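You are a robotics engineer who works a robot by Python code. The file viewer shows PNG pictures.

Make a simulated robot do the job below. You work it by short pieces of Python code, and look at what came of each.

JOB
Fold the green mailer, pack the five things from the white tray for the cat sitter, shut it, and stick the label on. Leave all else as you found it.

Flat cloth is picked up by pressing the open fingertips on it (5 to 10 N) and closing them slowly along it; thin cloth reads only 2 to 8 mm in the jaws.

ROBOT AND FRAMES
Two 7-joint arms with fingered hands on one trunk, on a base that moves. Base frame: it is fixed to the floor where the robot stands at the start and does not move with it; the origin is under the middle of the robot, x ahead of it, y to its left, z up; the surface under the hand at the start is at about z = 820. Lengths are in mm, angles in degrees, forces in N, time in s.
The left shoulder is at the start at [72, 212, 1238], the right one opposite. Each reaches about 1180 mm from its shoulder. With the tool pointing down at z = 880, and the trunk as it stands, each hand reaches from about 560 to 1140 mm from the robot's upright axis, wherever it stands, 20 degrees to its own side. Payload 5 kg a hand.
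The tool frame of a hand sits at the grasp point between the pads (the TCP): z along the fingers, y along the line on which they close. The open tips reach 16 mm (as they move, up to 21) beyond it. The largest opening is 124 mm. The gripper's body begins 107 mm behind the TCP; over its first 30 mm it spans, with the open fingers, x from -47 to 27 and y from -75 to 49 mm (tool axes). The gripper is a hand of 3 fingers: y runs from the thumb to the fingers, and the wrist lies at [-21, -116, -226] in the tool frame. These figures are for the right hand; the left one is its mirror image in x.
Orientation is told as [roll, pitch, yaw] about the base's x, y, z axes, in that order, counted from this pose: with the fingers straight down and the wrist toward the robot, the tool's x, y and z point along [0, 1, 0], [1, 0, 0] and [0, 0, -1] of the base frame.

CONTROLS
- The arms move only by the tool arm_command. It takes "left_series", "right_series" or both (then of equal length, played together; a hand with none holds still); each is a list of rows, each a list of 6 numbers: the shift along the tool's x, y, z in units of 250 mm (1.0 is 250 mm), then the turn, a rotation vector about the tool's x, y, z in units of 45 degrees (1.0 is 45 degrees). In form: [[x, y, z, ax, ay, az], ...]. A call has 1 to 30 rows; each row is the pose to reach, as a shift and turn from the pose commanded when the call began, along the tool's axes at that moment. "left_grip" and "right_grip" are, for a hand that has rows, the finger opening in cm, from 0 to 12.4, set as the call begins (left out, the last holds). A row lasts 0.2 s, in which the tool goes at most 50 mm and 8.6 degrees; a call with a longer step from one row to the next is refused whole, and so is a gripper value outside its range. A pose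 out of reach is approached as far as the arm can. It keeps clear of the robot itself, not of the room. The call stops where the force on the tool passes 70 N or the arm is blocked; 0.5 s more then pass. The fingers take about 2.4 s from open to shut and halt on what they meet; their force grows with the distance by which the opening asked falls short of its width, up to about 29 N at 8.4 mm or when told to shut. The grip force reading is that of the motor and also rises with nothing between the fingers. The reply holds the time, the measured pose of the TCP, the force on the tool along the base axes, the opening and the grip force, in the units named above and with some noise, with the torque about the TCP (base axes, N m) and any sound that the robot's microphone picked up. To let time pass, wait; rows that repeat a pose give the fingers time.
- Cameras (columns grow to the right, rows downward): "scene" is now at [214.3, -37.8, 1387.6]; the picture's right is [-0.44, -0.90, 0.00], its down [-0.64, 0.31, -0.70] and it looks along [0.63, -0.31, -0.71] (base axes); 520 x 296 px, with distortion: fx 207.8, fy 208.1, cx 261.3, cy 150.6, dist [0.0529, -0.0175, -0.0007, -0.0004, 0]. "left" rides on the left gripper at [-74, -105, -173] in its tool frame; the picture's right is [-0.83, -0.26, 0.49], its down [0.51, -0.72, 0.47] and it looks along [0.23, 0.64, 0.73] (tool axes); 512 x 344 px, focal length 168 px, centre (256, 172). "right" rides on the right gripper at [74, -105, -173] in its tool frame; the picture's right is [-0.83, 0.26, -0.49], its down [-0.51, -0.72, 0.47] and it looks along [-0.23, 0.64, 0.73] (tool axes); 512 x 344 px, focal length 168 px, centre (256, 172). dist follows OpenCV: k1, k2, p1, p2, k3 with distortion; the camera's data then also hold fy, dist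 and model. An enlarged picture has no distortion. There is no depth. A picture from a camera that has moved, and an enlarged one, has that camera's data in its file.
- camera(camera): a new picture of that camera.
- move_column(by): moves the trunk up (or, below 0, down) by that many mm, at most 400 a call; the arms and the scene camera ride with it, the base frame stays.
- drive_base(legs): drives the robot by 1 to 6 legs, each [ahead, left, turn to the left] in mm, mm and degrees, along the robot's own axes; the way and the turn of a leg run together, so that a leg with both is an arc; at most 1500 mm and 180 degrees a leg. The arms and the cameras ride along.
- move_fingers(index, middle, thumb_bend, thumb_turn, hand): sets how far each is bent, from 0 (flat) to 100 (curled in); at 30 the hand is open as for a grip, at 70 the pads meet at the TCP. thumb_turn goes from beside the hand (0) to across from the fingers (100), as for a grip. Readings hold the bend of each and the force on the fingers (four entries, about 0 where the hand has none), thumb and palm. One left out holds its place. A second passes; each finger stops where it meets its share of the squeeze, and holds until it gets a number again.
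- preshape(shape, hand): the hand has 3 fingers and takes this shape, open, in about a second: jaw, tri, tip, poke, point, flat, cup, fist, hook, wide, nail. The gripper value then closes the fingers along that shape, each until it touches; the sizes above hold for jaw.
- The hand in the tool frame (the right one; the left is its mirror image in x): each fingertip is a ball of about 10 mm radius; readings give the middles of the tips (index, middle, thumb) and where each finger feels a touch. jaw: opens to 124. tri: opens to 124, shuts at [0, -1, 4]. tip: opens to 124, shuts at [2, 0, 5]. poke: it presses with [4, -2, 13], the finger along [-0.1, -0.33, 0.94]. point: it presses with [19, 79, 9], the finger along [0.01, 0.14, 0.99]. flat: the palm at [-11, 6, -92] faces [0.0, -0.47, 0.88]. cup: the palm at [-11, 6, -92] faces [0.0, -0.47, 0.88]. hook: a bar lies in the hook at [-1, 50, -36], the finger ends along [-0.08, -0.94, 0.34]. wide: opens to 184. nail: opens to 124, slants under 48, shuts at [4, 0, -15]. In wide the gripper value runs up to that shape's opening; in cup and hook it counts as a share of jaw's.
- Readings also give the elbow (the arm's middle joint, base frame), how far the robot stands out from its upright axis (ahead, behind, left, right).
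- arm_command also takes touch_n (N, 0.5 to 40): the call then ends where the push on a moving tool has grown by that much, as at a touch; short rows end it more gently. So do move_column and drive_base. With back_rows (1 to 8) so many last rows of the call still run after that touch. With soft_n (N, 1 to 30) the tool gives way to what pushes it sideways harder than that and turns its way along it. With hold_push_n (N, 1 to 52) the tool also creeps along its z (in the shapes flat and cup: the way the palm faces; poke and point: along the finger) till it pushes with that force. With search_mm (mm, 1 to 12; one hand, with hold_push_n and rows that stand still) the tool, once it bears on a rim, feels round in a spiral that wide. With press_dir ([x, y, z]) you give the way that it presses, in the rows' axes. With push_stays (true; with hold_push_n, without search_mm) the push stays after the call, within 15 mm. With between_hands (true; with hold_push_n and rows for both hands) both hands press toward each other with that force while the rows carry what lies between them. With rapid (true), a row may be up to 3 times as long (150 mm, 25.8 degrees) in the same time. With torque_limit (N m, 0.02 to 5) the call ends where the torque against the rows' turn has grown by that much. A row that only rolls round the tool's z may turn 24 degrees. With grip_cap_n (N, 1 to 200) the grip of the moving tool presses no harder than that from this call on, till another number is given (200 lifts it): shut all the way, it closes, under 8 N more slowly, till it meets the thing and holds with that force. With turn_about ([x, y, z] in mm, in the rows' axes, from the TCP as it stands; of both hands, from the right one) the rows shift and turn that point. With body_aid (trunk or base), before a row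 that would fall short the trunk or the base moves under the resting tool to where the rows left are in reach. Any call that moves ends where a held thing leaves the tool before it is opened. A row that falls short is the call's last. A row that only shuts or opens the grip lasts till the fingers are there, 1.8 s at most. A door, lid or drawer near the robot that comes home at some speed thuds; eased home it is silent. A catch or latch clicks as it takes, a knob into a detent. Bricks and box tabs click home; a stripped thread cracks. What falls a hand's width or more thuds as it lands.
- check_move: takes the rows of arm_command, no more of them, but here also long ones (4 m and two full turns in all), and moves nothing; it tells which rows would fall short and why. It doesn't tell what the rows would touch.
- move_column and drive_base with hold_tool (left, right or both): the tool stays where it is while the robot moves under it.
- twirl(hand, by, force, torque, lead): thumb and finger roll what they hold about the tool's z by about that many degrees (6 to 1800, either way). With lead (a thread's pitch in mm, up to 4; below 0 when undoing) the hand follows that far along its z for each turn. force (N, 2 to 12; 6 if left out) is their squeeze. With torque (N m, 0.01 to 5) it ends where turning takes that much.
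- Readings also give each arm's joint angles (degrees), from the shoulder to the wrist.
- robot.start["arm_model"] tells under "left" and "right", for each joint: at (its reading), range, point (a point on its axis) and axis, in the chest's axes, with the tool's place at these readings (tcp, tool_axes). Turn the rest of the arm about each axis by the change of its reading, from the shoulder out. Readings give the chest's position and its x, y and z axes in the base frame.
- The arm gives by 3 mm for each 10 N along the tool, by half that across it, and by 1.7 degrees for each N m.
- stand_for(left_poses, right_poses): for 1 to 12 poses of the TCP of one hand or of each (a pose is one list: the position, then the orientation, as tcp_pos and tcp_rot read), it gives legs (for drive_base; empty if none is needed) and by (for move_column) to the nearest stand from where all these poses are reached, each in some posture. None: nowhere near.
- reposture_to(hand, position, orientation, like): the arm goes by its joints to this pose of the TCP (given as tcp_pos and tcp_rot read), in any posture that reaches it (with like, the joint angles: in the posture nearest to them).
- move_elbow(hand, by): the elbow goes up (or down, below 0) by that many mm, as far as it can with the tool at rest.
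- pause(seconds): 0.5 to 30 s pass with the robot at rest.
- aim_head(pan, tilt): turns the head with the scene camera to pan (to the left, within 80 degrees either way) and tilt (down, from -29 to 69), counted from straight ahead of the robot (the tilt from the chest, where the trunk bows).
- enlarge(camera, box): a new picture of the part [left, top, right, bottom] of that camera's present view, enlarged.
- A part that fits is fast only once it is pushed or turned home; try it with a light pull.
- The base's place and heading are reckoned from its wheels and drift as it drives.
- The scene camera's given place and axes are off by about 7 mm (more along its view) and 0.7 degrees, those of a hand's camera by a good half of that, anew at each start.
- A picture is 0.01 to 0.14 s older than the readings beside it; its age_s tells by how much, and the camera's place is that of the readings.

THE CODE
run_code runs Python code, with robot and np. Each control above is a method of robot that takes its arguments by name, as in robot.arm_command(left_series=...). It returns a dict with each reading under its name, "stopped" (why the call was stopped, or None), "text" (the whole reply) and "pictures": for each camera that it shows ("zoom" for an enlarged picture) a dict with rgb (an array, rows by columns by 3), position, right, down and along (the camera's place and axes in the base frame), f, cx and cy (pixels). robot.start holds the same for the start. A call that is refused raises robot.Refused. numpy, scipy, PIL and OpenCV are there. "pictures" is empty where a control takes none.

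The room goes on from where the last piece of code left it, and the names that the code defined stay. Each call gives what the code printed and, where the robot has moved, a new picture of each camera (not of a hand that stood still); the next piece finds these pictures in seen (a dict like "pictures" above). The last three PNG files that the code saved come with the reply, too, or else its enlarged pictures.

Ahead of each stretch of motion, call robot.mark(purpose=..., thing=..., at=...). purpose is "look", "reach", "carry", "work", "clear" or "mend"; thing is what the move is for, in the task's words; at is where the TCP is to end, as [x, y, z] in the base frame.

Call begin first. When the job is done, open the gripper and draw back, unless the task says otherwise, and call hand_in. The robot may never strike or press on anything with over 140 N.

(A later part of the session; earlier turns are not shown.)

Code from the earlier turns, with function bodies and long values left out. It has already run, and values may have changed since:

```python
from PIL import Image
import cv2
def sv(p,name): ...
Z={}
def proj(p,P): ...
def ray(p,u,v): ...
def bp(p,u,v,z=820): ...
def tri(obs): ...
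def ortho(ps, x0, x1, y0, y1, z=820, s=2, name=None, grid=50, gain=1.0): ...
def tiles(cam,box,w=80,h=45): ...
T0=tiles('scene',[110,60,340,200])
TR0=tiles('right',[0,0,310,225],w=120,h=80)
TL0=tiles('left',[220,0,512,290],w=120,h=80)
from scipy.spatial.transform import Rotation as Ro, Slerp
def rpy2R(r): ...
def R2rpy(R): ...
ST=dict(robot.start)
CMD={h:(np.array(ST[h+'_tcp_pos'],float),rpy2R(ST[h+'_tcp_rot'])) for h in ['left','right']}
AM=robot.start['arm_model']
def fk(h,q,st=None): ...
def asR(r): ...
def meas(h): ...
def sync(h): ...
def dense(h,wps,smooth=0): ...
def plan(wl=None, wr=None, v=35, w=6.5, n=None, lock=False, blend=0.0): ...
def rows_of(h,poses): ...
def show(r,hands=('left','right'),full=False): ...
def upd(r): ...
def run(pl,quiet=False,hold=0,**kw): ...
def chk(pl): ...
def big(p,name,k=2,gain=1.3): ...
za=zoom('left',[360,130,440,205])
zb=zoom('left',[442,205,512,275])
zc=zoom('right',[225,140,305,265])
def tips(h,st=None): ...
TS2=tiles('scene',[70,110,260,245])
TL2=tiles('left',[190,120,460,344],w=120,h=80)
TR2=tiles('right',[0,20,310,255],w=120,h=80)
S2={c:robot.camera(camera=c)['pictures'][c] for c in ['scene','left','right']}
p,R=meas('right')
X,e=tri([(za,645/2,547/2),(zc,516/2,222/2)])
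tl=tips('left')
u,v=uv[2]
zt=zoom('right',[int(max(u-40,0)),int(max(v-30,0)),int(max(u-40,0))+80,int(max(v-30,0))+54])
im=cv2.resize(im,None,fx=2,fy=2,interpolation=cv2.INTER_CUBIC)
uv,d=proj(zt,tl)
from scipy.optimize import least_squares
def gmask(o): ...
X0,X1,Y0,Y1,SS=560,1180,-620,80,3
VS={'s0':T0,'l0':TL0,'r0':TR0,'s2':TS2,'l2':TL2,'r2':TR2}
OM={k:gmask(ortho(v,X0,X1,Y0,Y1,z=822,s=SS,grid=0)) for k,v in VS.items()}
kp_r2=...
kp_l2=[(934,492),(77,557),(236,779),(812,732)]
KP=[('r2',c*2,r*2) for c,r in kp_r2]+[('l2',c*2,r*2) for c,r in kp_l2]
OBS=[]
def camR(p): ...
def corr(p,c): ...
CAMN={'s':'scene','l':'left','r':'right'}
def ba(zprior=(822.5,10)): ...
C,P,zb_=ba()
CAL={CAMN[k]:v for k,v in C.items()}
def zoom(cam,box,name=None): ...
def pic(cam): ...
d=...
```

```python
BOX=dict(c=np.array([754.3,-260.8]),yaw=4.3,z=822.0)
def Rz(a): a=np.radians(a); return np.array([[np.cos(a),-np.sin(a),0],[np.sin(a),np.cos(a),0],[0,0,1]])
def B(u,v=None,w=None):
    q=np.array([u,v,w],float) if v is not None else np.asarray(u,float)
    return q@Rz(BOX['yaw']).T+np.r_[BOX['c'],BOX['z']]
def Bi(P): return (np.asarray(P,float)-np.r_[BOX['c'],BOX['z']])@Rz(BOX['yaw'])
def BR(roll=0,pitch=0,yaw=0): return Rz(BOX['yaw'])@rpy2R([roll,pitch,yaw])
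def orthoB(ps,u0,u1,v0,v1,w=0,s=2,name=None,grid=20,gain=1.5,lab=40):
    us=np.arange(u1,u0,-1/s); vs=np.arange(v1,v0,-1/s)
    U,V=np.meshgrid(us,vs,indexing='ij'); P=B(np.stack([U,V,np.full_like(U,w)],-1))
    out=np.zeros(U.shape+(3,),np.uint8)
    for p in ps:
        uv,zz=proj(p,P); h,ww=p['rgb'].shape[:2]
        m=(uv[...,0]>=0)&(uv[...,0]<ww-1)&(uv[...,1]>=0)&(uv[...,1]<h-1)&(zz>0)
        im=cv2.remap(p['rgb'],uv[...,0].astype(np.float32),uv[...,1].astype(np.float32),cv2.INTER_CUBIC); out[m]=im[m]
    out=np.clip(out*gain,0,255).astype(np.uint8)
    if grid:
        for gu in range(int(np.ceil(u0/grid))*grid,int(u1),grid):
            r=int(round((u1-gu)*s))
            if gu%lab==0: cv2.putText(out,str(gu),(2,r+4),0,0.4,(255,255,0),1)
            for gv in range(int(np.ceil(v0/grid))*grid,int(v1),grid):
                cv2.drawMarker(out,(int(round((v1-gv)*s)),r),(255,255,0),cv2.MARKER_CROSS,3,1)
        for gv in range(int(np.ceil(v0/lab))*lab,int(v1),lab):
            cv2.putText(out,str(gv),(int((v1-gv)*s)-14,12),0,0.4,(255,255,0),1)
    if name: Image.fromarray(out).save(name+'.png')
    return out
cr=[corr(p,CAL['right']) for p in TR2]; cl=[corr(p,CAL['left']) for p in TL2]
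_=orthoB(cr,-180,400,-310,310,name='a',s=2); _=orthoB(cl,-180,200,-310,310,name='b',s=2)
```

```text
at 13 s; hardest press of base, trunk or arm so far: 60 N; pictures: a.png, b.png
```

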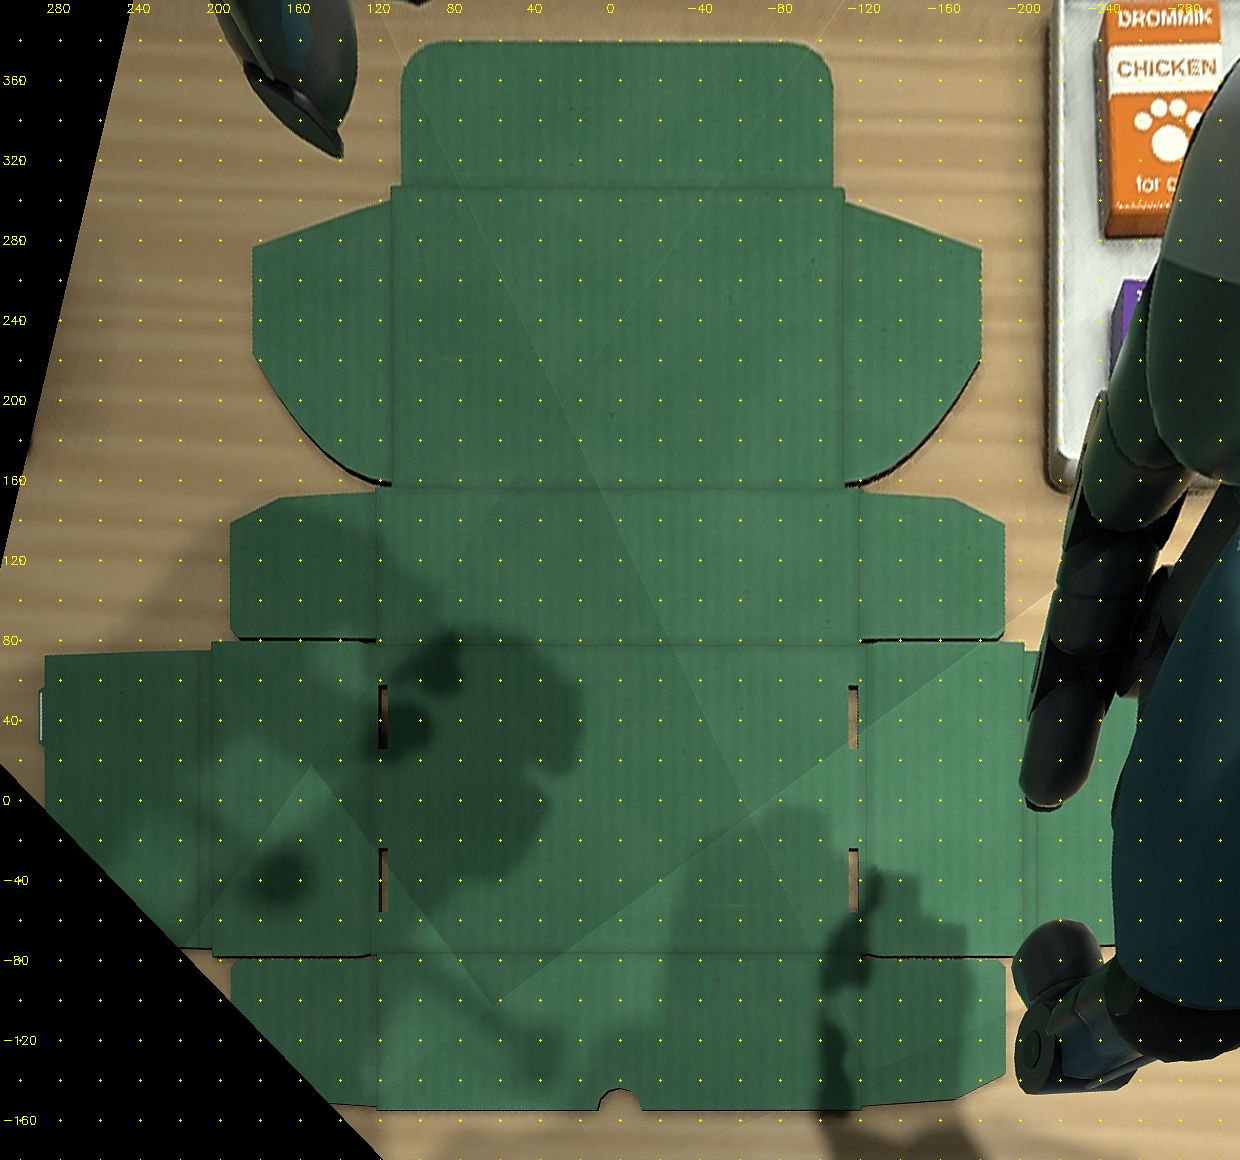

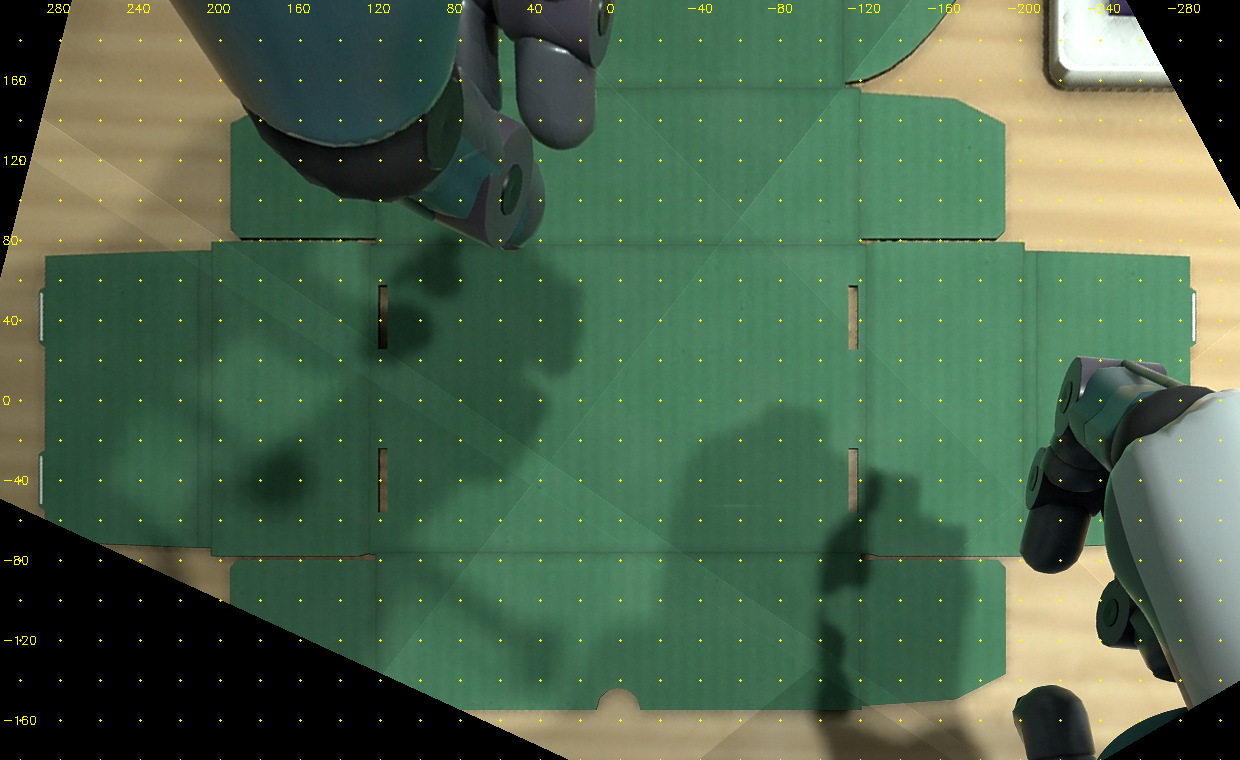

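```python
BOX['c']=B(0.6,1,0)[:2]
def jac(h,q):
    p,R,pts=fk(h,q); J=np.zeros((6,7))
    for i in range(7):
        q2=np.array(q,float); q2[i]+=0.01; p2,R2,_=fk(h,q2)
        J[:3,i]=(p2-p)/0.01; J[3:,i]=Ro.from_matrix(R2@R.T).as_rotvec()*300/0.01
    return p,R,J
def ik(h,q,p,R,W=None,it=6):
    q=np.array(q,float); lim=np.array(AM[h]['range']); W=np.ones(7) if W is None else W
    for _ in range(it):
        p1,R1,J=jac(h,q); e=np.r_[p-p1,Ro.from_matrix(R@R1.T).as_rotvec()*300]
        if np.linalg.norm(e)<0.3: break
        w=W.copy()
        for _ in range(3):
            dq=w*(J.T@np.linalg.solve((J*w)@J.T+1e-3*np.eye(6),e))
            bad=((q+dq<lim[:,0])|(q+dq>lim[:,1]))&(w>1e-3)
            if not bad.any(): break
            w[bad]=1e-4
        q=np.clip(q+dq,lim[:,0],lim[:,1])
    return q,np.linalg.norm(e)
# test against the drive with the right tool held
q=np.array([43.0,74.3,-16.3,119.7,56.6,-65.5,34.0]); 
pa=np.array([648-3,-432.2-0.7,939.8]); Ra=rpy2R([0,-0.6,2.3])
bx=np.array([6.4,-377.5,0]); pa2=Rz(3.9)@pa+bx; Ra2=Rz(3.9)@Ra
CMD['tmp']=(pa2,Ra2); pb,Rb=meas('right')
sl=Slerp([0,1],Ro.from_matrix([Ra2,Rb]))
for t in np.linspace(0,1,15): q,e=ik('right',q,pa2+(pb-pa2)*t,sl(t).as_matrix())
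print(q.round(1),ST['right_joint angles'])
def arm_clear(h,q):
    p,R,pts=fk(h,q); el=Bi(pts[3]); wr=Bi(pts[5]); out={}
    S=[(el+(wr-el)*t,r) for t,r in((0,82),(.2,75),(.4,85),(.55,95),(.7,85),(.85,70),(1,75))]
    # table: u>-205, w<0 ; wall v=662 ; card
    out['table']=min(np.hypot(max(0,-205-s[0]),max(0,s[2]+2))-r for s,r in S)
    out['wall']=min(660-s[1]-r for s,r in S)
    a=np.array([-30,-405,0.]); b=np.array([140,-405,260.]); d=b-a
    def dc(s):
        t=np.clip(((s-a)@d)/(d@d),0,1); c=a+t*d; c[1]=np.clip(s[1],-835,-405); return np.linalg.norm(s-c)
    out['card']=min(dc(s)-r for s,r in S)
    return el,wr,out
def sim(pl,q0=None,step=4):
    res={}
    for h,ps in pl.items():
        q=np.array((q0 or {}).get(h,ST[h+'_joint angles']),float); mn={}; em=0
        for i,(p,R) in enumerate(ps):
            q,e=ik(h,q,p,R); el,wr,c=arm_clear(h,q); em=max(em,e)
            for k,v in c.items(): mn[k]=min(mn.get(k,1e9),v)
        print(h,'n',len(ps),'q',q.round(0),'elbow',el.round(0),'wrist',wr.round(0),{k:int(v) for k,v in mn.items()},'err',round(em,1)); res[h]=q
    return res
print('robot in box frame',Bi([6.4,-377.5,822]), 'card',Bi([763-3,-680+5,820]),Bi([928,-672,1080]))
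for h in('left','right'): print(h,Bi(meas(h)[0]).round(0),arm_clear(h,ST[h+'_joint angles']))
for yl,yr in((-45,0),(-60,20),(-90,45)):
    pl=plan([(B(20,60,15),BR(0,0,yl))],[(B(-135,-70,0),BR(0,0,yr))]); sim(pl)
```

```text
[  67.3   35.3  -43.1  129.4   27.  -104.8   56.6] [67.2, 35.4, -42.9, 129.3, 27.1, -104.6, 56.3]
robot in box frame [-755.14477878  -61.29491529    0.        ] card [ -25.97223339 -414.46146105   -2.        ] [ 141.77980522 -424.06633176  258.        ]
left [-10.  -8. 203.] (array([-335.81750103,  229.71919295,   92.94048502]), array([-116.96473444,   39.43936456,  427.86464885]), {'table': np.float64(79.63822033122503), 'wall': np.float64(348.2808070542235), 'card': np.float64(465.1256779031311)})
right [-121. -165.  118.] (array([-405.26786836, -530.45502856,  122.5661067 ]), array([-238.5437744 , -183.14689516,  341.4192325 ]), {'table': np.float64(153.84726844789714), 'wall': np.float64(768.1468951567851), 'card': np.float64(281.0451309507024)})
left n 6 q [ 59.  21. -20.  98.  44. -84. -17.] elbow [-416.  310.   49.] wrist [-47. 157. 241.] {'table': 57, 'wall': 268, 'card': 469} err 0.0
right n 6 q [ 62.  28. -55. 123.  14. -98.  60.] elbow [-419. -469.   67.] wrist [-251.  -91.  226.] {'table': 103, 'wall': 676, 'card': 268} err 0.0
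left n 8 q [ 62.  21. -21.  93.  54. -87. -32.] elbow [-400.  313.   63.] wrist [-19. 171. 241.] {'table': 57, 'wall': 264, 'card': 470} err 0.0
right n 8 q [ 62.  32. -53. 123.  25. -85.  43.] elbow [-426. -505.   85.] wrist [-236. -130.  226.] {'table': 106, 'wall': 714, 'card': 255} err 0.0
left n 12 q [ 69.  21. -24.  81.  68. -96. -60.] elbow [-358.  305.   97.] wrist [ 41. 176. 241.] {'table': 71, 'wall': 272, 'card': 471} err 0.0
right n 12 q [ 65.  36. -53. 119.  43. -73.  18.] elbow [-422. -533.  110.] wrist [-202. -167.  226.] {'table': 104, 'wall': 751, 'card': 234} err 0.0
at 13 s; hardest press of base, trunk or arm so far: 60 N; pictures: none, as the robot has not moved
```

```python
p,R=meas('right'); zb2=corr(zb,CAL['left']); zc2=corr(zc,CAL['right']); za2=corr(za,CAL['left'])
for n,o in dict(thumb=[(zb2,575/2,213/2),(zc2,465/2,424/2)],index=[(za2,645/2,547/2),(zc2,516/2,222/2)],hub=[(zb2,500,265),(zc2,204,261)]).items():
    X,e=tri(o); print(n,(R.T@(X-p)).round(1),np.round(e,1))
def at(pt,off,R): return np.asarray(pt)-R@np.asarray(off,float)
NAIL=np.array([3,-15,-1.])
Rr=BR(0,-8,0)
pl=plan([(B(25,55,32),BR(0,0,-70))],[(at(B(-170,-70,14),NAIL,Rr),Rr)],v=30)
sim(pl)
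robot.mark(purpose='reach',thing='green mailer',at=[float(x) for x in pl['right'][-1][0]])
r=run(pl)
robot.mark(purpose='look',thing='green mailer',at=[float(x) for x in pl['right'][-1][0]])
r=upd(robot.aim_head(pan=4,tilt=48))
```

```text
thumb [  3.8 -24.6  -8.3] [1.3 1.3]
index [  7.3  25.  -17.2] [1. 1.]
hub [ 13.6 -54.  -21.8] [0. 0.]
left n 9 q [ 65.  21. -21.  89.  59. -91. -41.] elbow [-377.  308.   80.] wrist [  5. 171. 258.] {'table': 69, 'wall': 270, 'card': 470} err 0.0
right n 9 q [ 60.  30. -57. 129.   5. -97.  62.] elbow [-437. -485.   64.] wrist [-301.  -94.  222.] {'table': 124, 'wall': 679, 'card': 281} err 0.0
L p [776.4, -202.8, 852.8] r [0.2, 0.0, -65.6] F [-0.1, -0.3, -0.8] w 2.5 gf 0.1 ff [0.1, 0.0, 0.0, 0.0, 0.1, 0.0]
R p [604.3, -345.2, 837.8] r [-0.4, -7.9, 4.5] F [-0.9, 0.0, 0.7] w 34.4 gf 0.0 ff [0.0, 0.0, 0.0, 0.1, 0.0, 0.0]
  > left joints allow a turn about the tool's z of: [150.0, -130.0]
  > right joints allow a turn about the tool's z of: [80.0, -270.0]
  > hardest press of base, trunk or arm so far: 60 N
  > stops so far: 1
at 16 s; hardest press of base, trunk or arm so far: 60 N; pictures: scene, right, left
```

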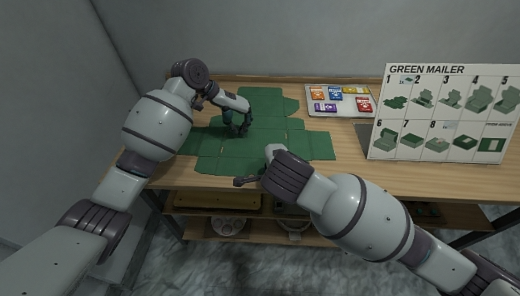

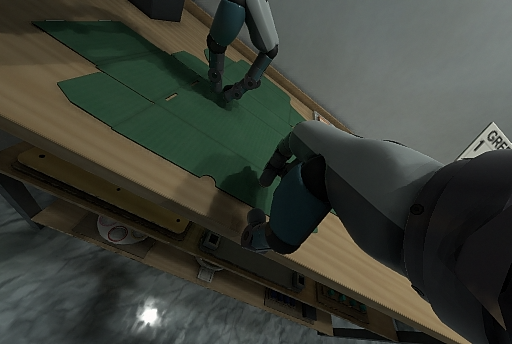

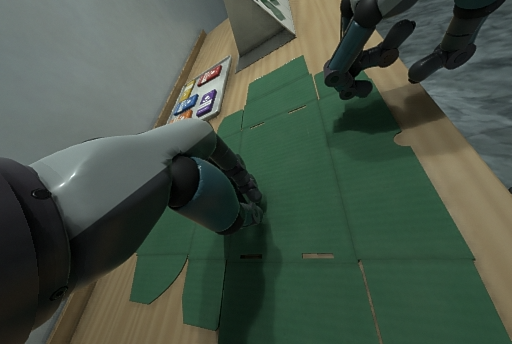

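```python
big(zoom('scene',[366,116,456,166]),'a',gain=1.2); CARD2=zoom('scene',[445,116,520,166]); big(CARD2,'b',gain=1.2)
z1=zoom('left',[320,25,490,130]); big(z1,'c',gain=1.8)
p,R=meas('right'); print(proj(z1,np.array([p+R@NAIL,B(-155.5,-70,0)]))[0]*2)
```

```text
[[513.79503145 383.38829842]
 [415.02057317 475.4196306 ]]
at 16 s; hardest press of base, trunk or arm so far: 60 N; pictures: a.png, b.png, c.png
```

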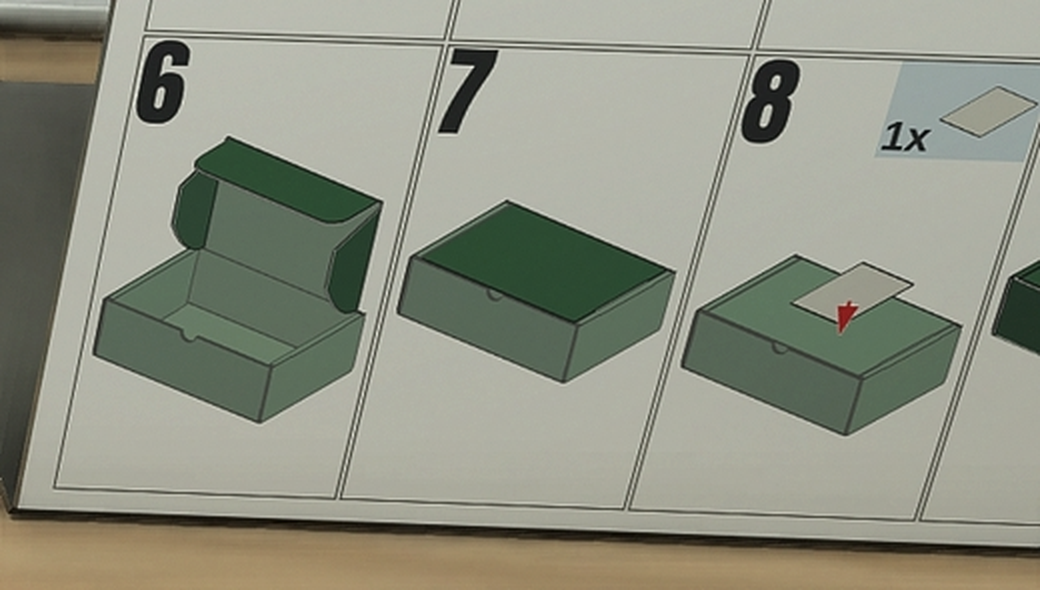

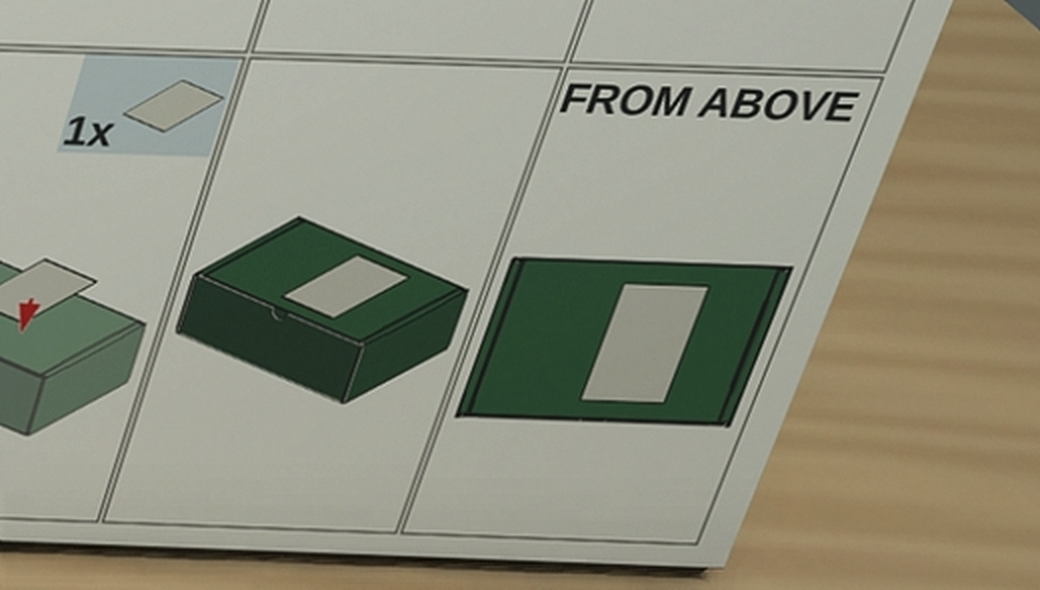

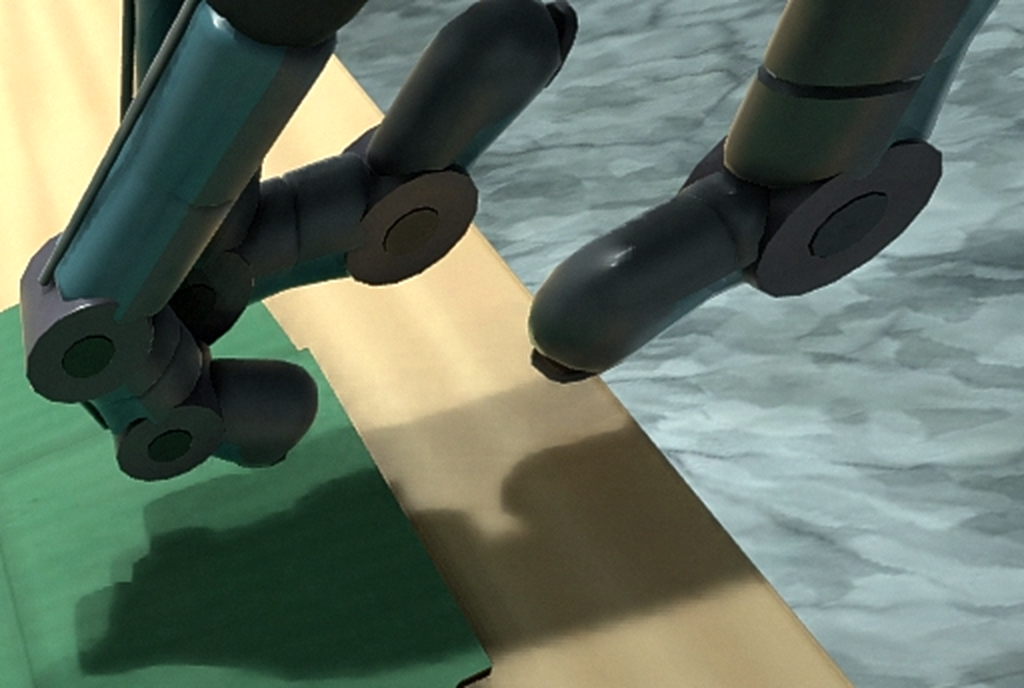

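```python
NAIL=np.array([3,-18.5,-1.])
def lin(h,d,step=4,R=None):
    p,R1=CMD[h]; tgt=p+Rz(BOX['yaw'])@np.asarray(d,float)
    w=[(tgt,R1 if R is None else R)]
    return plan(w if h=='left' else None,w if h=='right' else None,v=step)
def stay(h,n=2): return {h:[CMD[h]]*n}
def tipsB(h): return Bi(tips(h)).round(1)
robot.mark(purpose='work',thing='hold the mailer base down',at=[float(x) for x in B(25,55,15)])
r=run(lin('left',[0,0,-24],step=4),touch_n=3); print(tipsB('left'))
r=run(stay('left',4),hold_push_n=8,push_stays=True); print(tipsB('left'))
robot.mark(purpose='reach',thing='front wall of the mailer',at=[float(x) for x in at(B(-166,-70,-3),NAIL,Rr)])
r=run(lin('right',[8,0,-24],step=3),touch_n=2); p,R=meas('right'); print(Bi(p+R@NAIL),tipsB('right'))
big(zoom('left',[340,40,460,120]),'c',gain=1.8)
```

```text
STOPPED: stopped in row 6 (left hand): the force on the tool changed by as much as was asked; the commanded pose now lies on the row's line, as far along as the tool got
L p [776.1, -202.9, 839.3] r [0.1, 0.0, -65.6] F [0.5, -0.1, 0.6] w 2.5 gf 0.0 ff [0.0, 0.0, 0.0, 0.0, 0.5, 0.0]
  > left_touch: [-, -, [-4.1, -16.3, 17.0]]
  > left joints allow a turn about the tool's z of: [150.0, -130.0]
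  > hardest press of base, trunk or arm so far: 60 N
  > stops so far: 1
  > stopped in row 6 (left hand): the force on the tool changed by as much as was asked; the commanded pose now lies on the row's line, as far along as the tool got
[[21.6 42.3 12.4]
 [43.7 49.4 12. ]
 [20.9 66.2 13.2]]
L p [775.9, -202.6, 839.2] r [0.3, 0.1, -65.6] F [-1.0, 0.7, 7.4] w 2.0 gf 0.1 ff [0.0, 0.1, 0.1, 0.1, 7.6, 0.0]
  > left_touch: [-, -, [-5.2, -16.9, 17.3]]
  > left joints allow a turn about the tool's z of: [150.0, -120.0]
  > hardest press of base, trunk or arm so far: 60 N
  > stops so far: 1
[[21.4 42.6 12.2]
 [43.5 49.7 12. ]
 [21.  66.7 13.2]]
STOPPED: stopped in row 9 (right hand): the force on the tool changed by as much as was asked; the commanded pose now lies on the row's line, as far along as the tool got
R p [611.0, -343.7, 818.2] r [-0.2, -7.8, 4.5] F [0.0, -0.1, 0.9] w 35.4 gf 0.0 ff [0.1, 0.1, 0.0, 0.0, 0.9, 0.0]
  > left_touch: [[-13.1, 12.8, 15.6], -, [-3.8, -17.6, 16.2]]
  > right_touch: [-, -, [3.0, -29.6, -6.4]]
  > right joints allow a turn about the tool's z of: [30.0, -270.0]
  > hardest press of base, trunk or arm so far: 60 N
  > stops so far: 1
  > stopped in row 9 (right hand): the force on the tool changed by as much as was asked; the commanded pose now lies on the row's line, as far along as the tool got
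[-168.18586627  -69.98319028   -5.33037135] [[-125.6  -68.5   14.1]
 [-161.6  -86.4   51.9]
 [-180.7  -70.2    9.4]]
at 22 s; hardest press of base, trunk or arm so far: 60 N; pictures: scene, right, left, c.png
```

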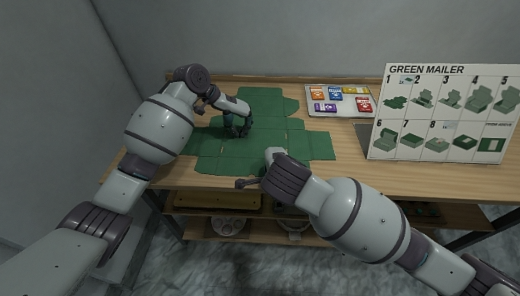

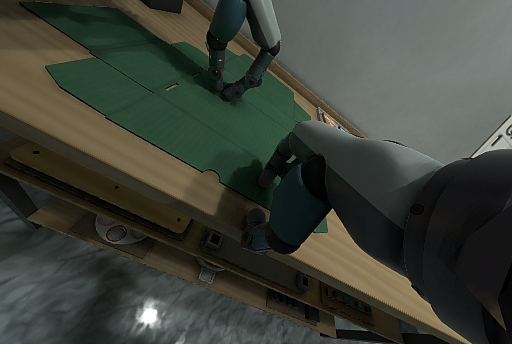

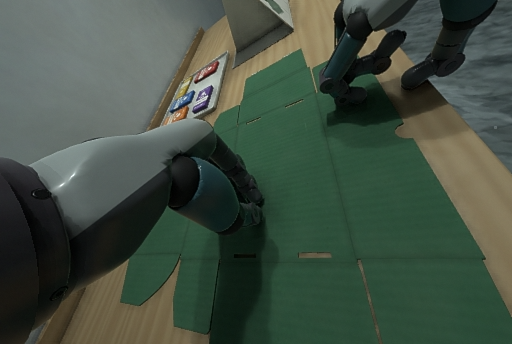

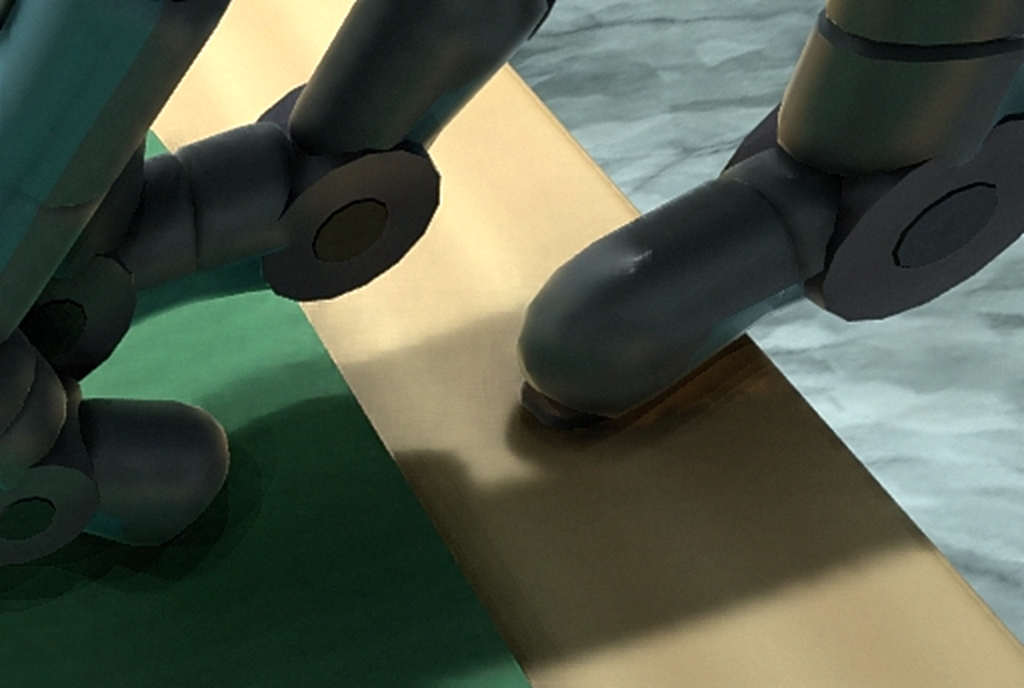

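```python
def overlay(z,pts,name,k=2,gain=2.0,rad=None,lines=None):
    im=np.clip(z['rgb']*gain,0,255).astype(np.uint8); im=cv2.resize(im,None,fx=k,fy=k,interpolation=cv2.INTER_CUBIC)
    if pts is not None and len(pts):
        uv,d=proj(z,np.array(pts))
        for i,((a,b),dd) in enumerate(zip(uv,d)):
            c=(int(a*k+k/2),int(b*k+k/2)); cv2.drawMarker(im,c,(255,0,0),cv2.MARKER_CROSS,8,1)
            if rad: cv2.circle(im,c,int(k*rad*z['f']/dd),(255,0,0),1)
    for L in lines or []:
        L=np.array(L); Q=np.concatenate([np.linspace(a,b,6) for a,b in zip(L[:-1],L[1:])]); uv,d=proj(z,Q)
        if (d>10).all(): cv2.polylines(im,[np.clip(uv*k+k/2,-9e3,9e3).astype(np.int32)],False,(255,255,0),1)
    Image.fromarray(im).save(name+'.png')
z2=zoom('right',[190,50,270,104]); overlay(z2,tips('left'),'a',rad=10,gain=3)
z3=zoom('scene',[215,108,265,140]); overlay(z3,tips('left'),'b',rad=10,gain=2.5)
z4=zoom('left',[392,56,452,96]); overlay(z4,tips('right'),'c',rad=10,gain=2.5)
print(ST['left_fingertips'],ST['right_fingertips'])
```

```text
[[-8.1, 10.7, 4.9], [15.1, 11.6, 5.3], [-0.2, -12.1, 4.0]] [[4.3, 26.3, -14.5], [-13.6, -4.3, -56.8], [2.8, -28.9, -17.3]]
at 22 s; hardest press of base, trunk or arm so far: 60 N; pictures: a.png, b.png, c.png
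```

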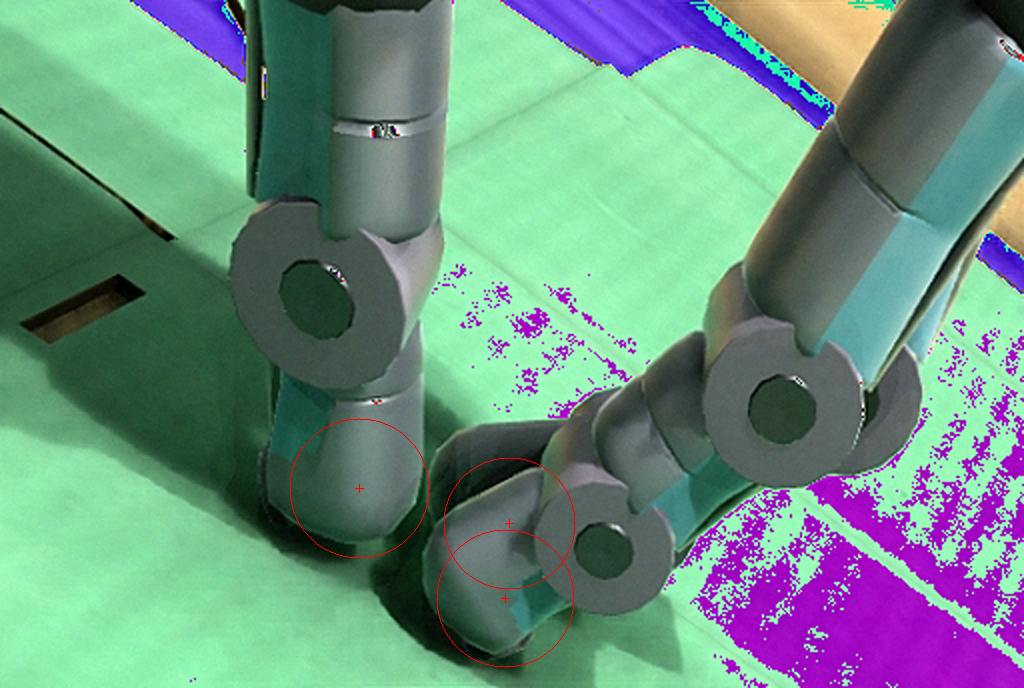

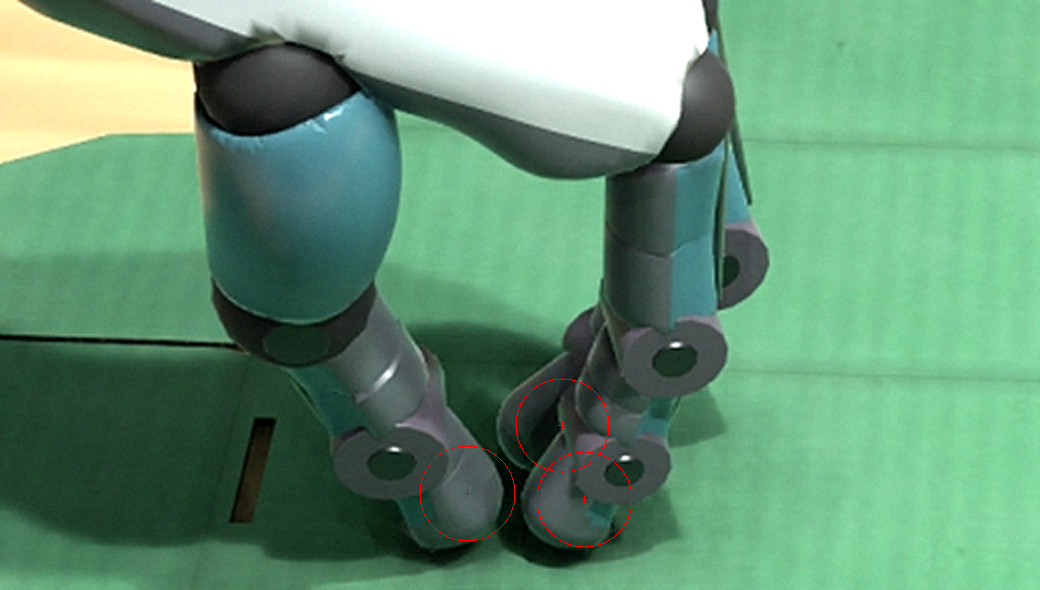

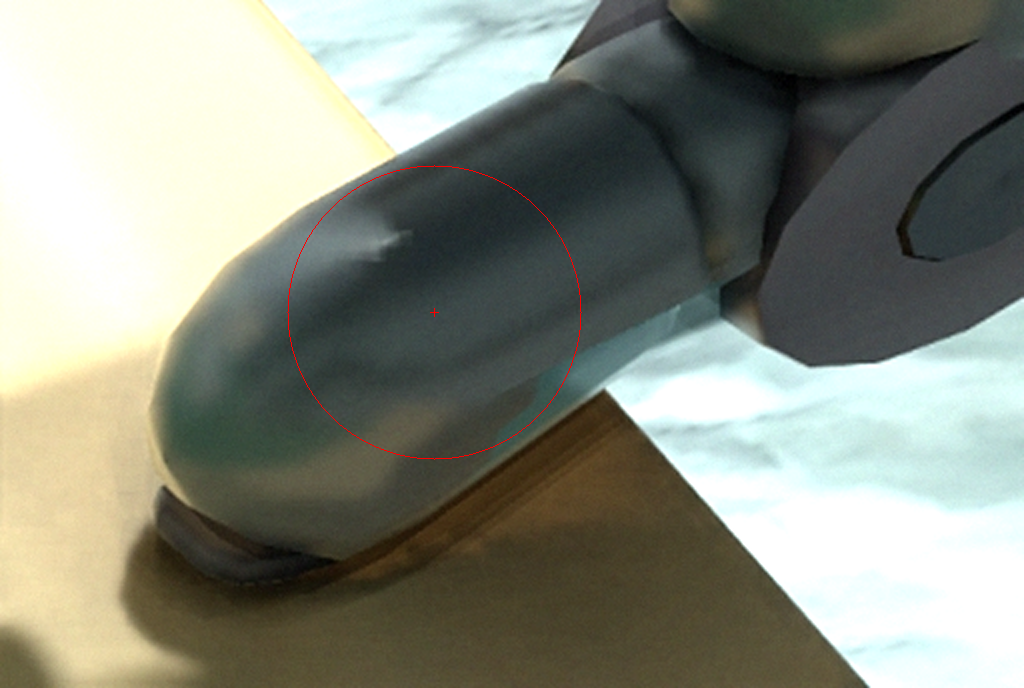

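```python
def big(p,name,k=2,gain=1.3):
    im=np.clip(p['rgb'].astype(float)*gain,0,255).astype(np.uint8); h,w=im.shape[:2]
    Image.fromarray(im).resize((int(w*k),int(h*k)),Image.LANCZOS).save(name+'.png')
_ov=overlay
def overlay(z,pts,name,k=2,gain=2.0,rad=None,lines=None): return _ov(z,pts,name,k,float(gain),rad,lines)
robot.mark(purpose='work',thing='fold up the front wall',at=[float(x) for x in B(-135,-70,0)])
r=upd(robot.move_fingers(index=94,hand='right')); show(r,('right',),True)
NAIL=np.array([3,-19.5,-5.])
Rr=BR(0,3,0)
pl=plan(None,[(at(B(-163,-70,-2.3),NAIL,Rr),Rr)],v=4,w=4)
r=run(pl,hold=1); p,R=meas('right'); print(Bi(p+R@NAIL),tipsB('right'),ST['right_fingertips'])
z4=zoom('left',[340,40,460,120]); overlay(z4,[p+R@NAIL],'c',gain=2.2)
```

```text
R p [609.7, -344.5, 818.9] r [-0.1, -7.9, 4.5] F [-0.8, 0.2, 0.5] w 16.9 gf 0.4 ff [0.0, 0.1, 0.0, 0.0, 0.2, 0.1]
   q [58.3, 30.0, -57.2, 126.7, 3.7, -94.1, 61.8] el [341.8, -777.5, 880.5] bend [86.0, 93.0, 50.0, 100.0] tips [[7.2, -7.2, -39.8], [-13.6, -4.3, -56.8], [2.8, -28.9, -17.3]]
  > left_touch: [[-13.4, 12.7, 15.4], -, [-5.5, -16.4, 16.3]]
  > hardest press of base, trunk or arm so far: 60 N
  > stops so far: 1
R p [617.3, -343.6, 813.4] r [0.0, 2.7, 4.4] F [1.4, -0.5, -1.0] w 28.1 gf 0.0 ff [0.1, 0.1, 0.0, 0.1, 0.0, 0.1]
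  > left_touch: [[-13.9, 12.9, 15.9], -, [-4.9, -17.1, 16.3]]
  > right joints allow a turn about the tool's z of: [20.0, -250.0]
  > hardest press of base, trunk or arm so far: 60 N
  > stops so far: 1
[-162.67062886  -70.32843309   -2.68697484] [[-157.2  -65.    49.8]
 [-145.   -86.9   48.3]
 [-171.5  -70.5   10. ]] [[8.3, -16.5, -57.7], [-13.6, -4.3, -56.8], [2.8, -28.9, -17.3]]
at 24 s; hardest press of base, trunk or arm so far: 60 N; pictures: scene, right, c.png
```

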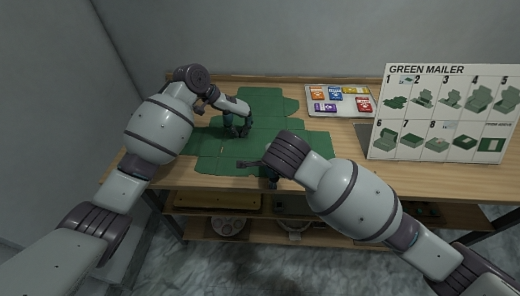

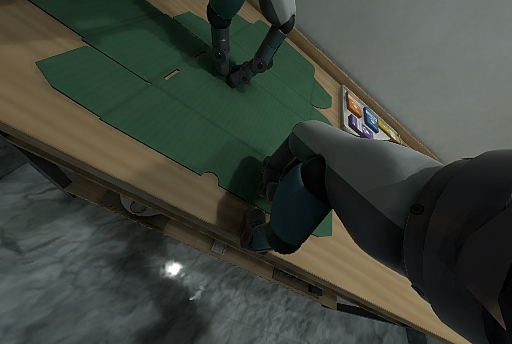

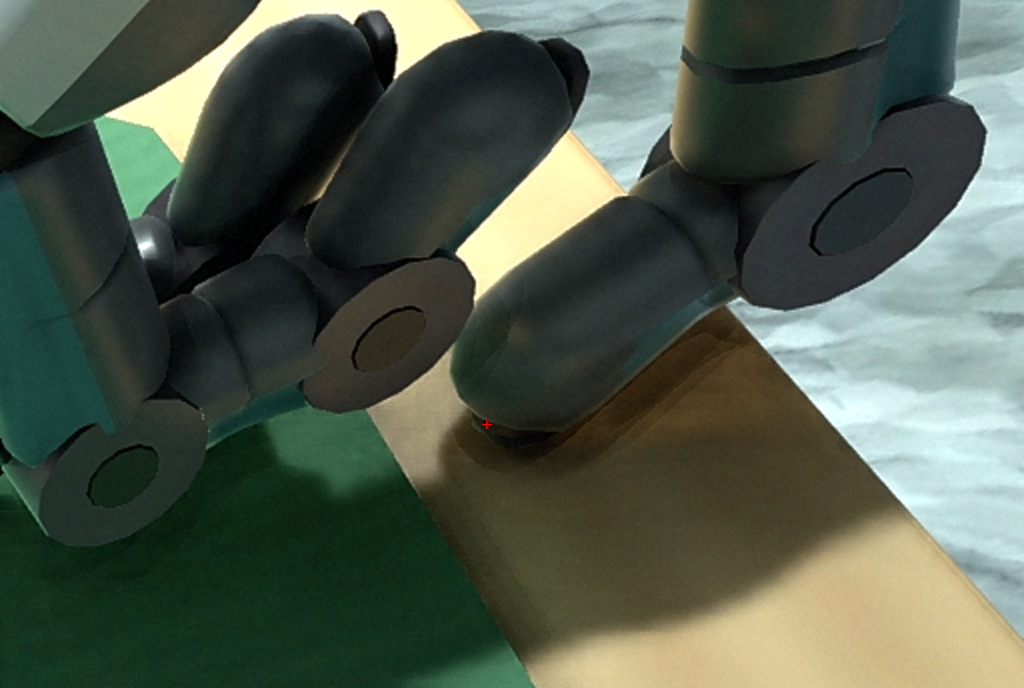

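```python
pl=lin('right',[13,0,0],step=1.6); pl['right']=[CMD['right']]*3+pl['right']
r=run(pl,hold=1,hold_push_n=2); p,R=meas('right'); print(Bi(p+R@NAIL),tipsB('right'),ST['right_fingertips'])
z4=zoom('left',[340,40,460,120]); overlay(z4,[p+R@NAIL],'c',gain=2.5)
z5=zoom('right',[180,150,290,250]); overlay(z5,[p+R@NAIL],'b',gain=2.5)
```

```text
R p [628.2, -344.1, 814.0] r [-0.1, 2.7, 4.4] F [-2.4, -1.7, 1.8] w 28.7 gf 2.5 ff [0.1, 0.1, 0.0, 0.1, 4.7, 0.0]
  > left_touch: [[-14.5, 12.7, 17.3], -, [-3.7, -16.6, 17.5]]
  > right_touch: [-, -, [-1.8, -22.4, -6.0]]
  > right joints allow a turn about the tool's z of: [30.0, -250.0]
  > hardest press of base, trunk or arm so far: 60 N
  > stops so far: 1
[-151.8390625   -71.63557215   -2.09221262] [[-146.4  -66.2   50.4]
 [-134.2  -88.1   49. ]
 [-161.4  -71.     9.9]] [[8.3, -16.5, -57.7], [-13.6, -4.3, -56.8], [3.6, -29.6, -16.5]]
at 27 s; hardest press of base, trunk or arm so far: 60 N; pictures: scene, right, left, c.png, b.png
```

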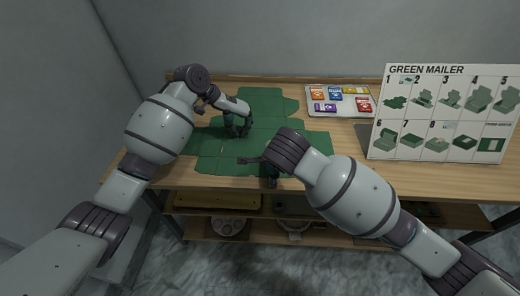

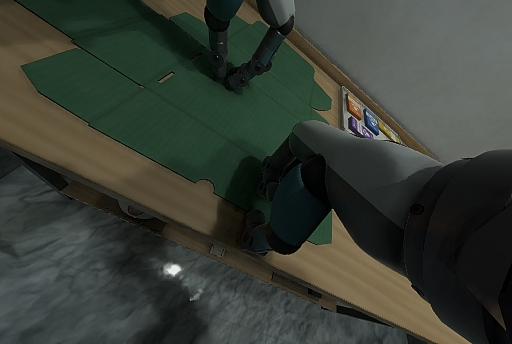

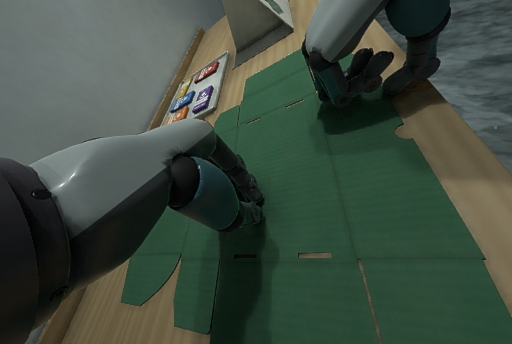

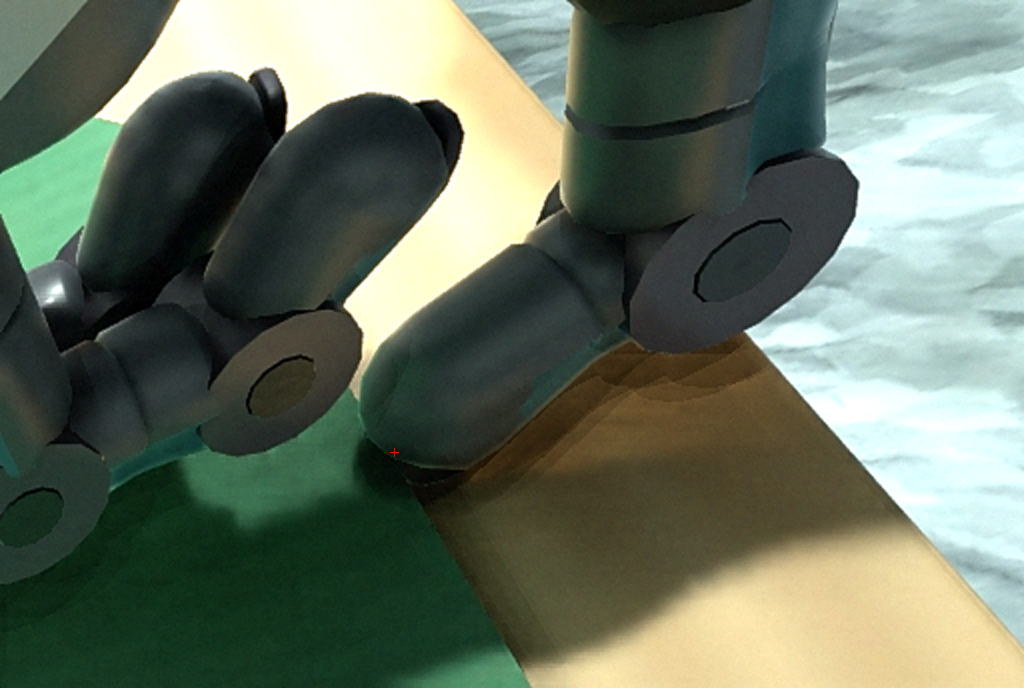

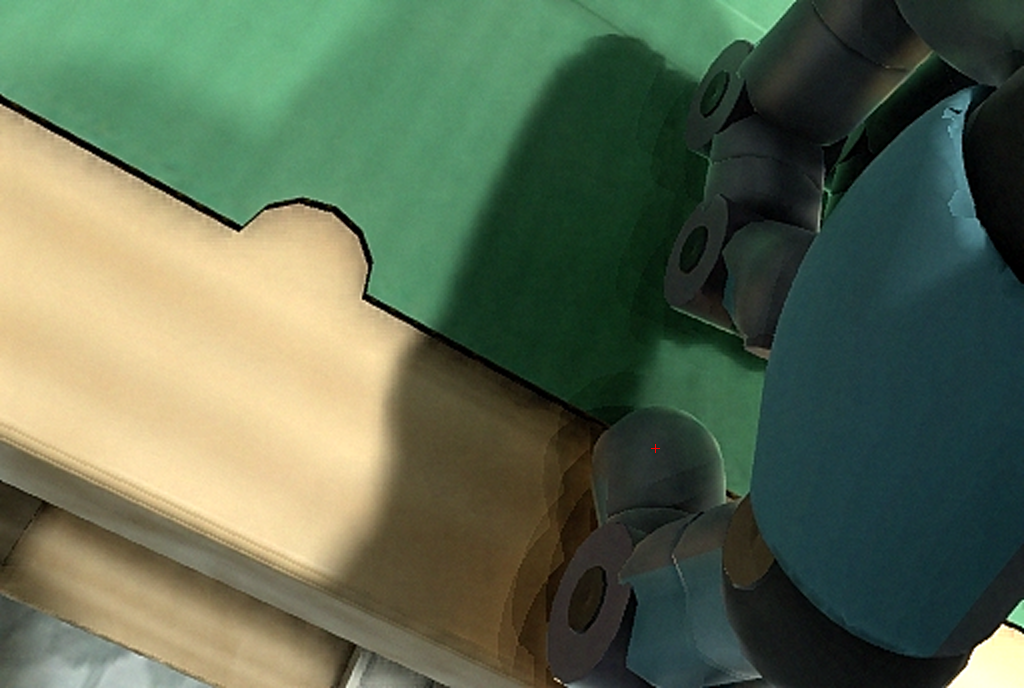

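```python
NT=np.array([3.6,-22.4,-6.0])
p,R=meas('right'); n0=Bi(p+R@NT); print(n0)
def arcF(th,rad,v): a=np.radians(th); return B(-77-rad*np.cos(a),v,-1.5+rad*np.sin(a))
rad0=-77-n0[0]
wps=[(at(arcF(th,rad0-0.7*min(1,th/4),n0[1]),NT,R),R) for th in np.arange(2,17,2)]
r=run(plan(None,wps,v=2.8),hold=1); p,R=meas('right'); print(Bi(p+R@NT),ST['right_fingertips'])
z4=zoom('left',[340,30,470,150]); overlay(z4,[p+R@NT],'c',gain=2.5)
```

```text
[-154.68983199  -71.03880236   -0.95776159]
R p [632.2, -344.0, 833.0] r [-0.1, 2.7, 4.4] F [0.2, -0.6, -0.1] w 28.5 gf 0.0 ff [0.0, 0.0, 0.0, 0.1, 0.0, 0.1]
  > left_touch: [-, -, [-5.3, -7.1, 10.1]]
  > right joints allow a turn about the tool's z of: [20.0, -250.0]
  > hardest press of base, trunk or arm so far: 60 N
  > stops so far: 1
[-150.69359358  -71.23899875   18.04223841] [[8.3, -16.5, -57.7], [-13.6, -4.3, -56.8], [3.6, -29.6, -16.5]]
at 29 s; hardest press of base, trunk or arm so far: 60 N; pictures: scene, right, left, c.png
```

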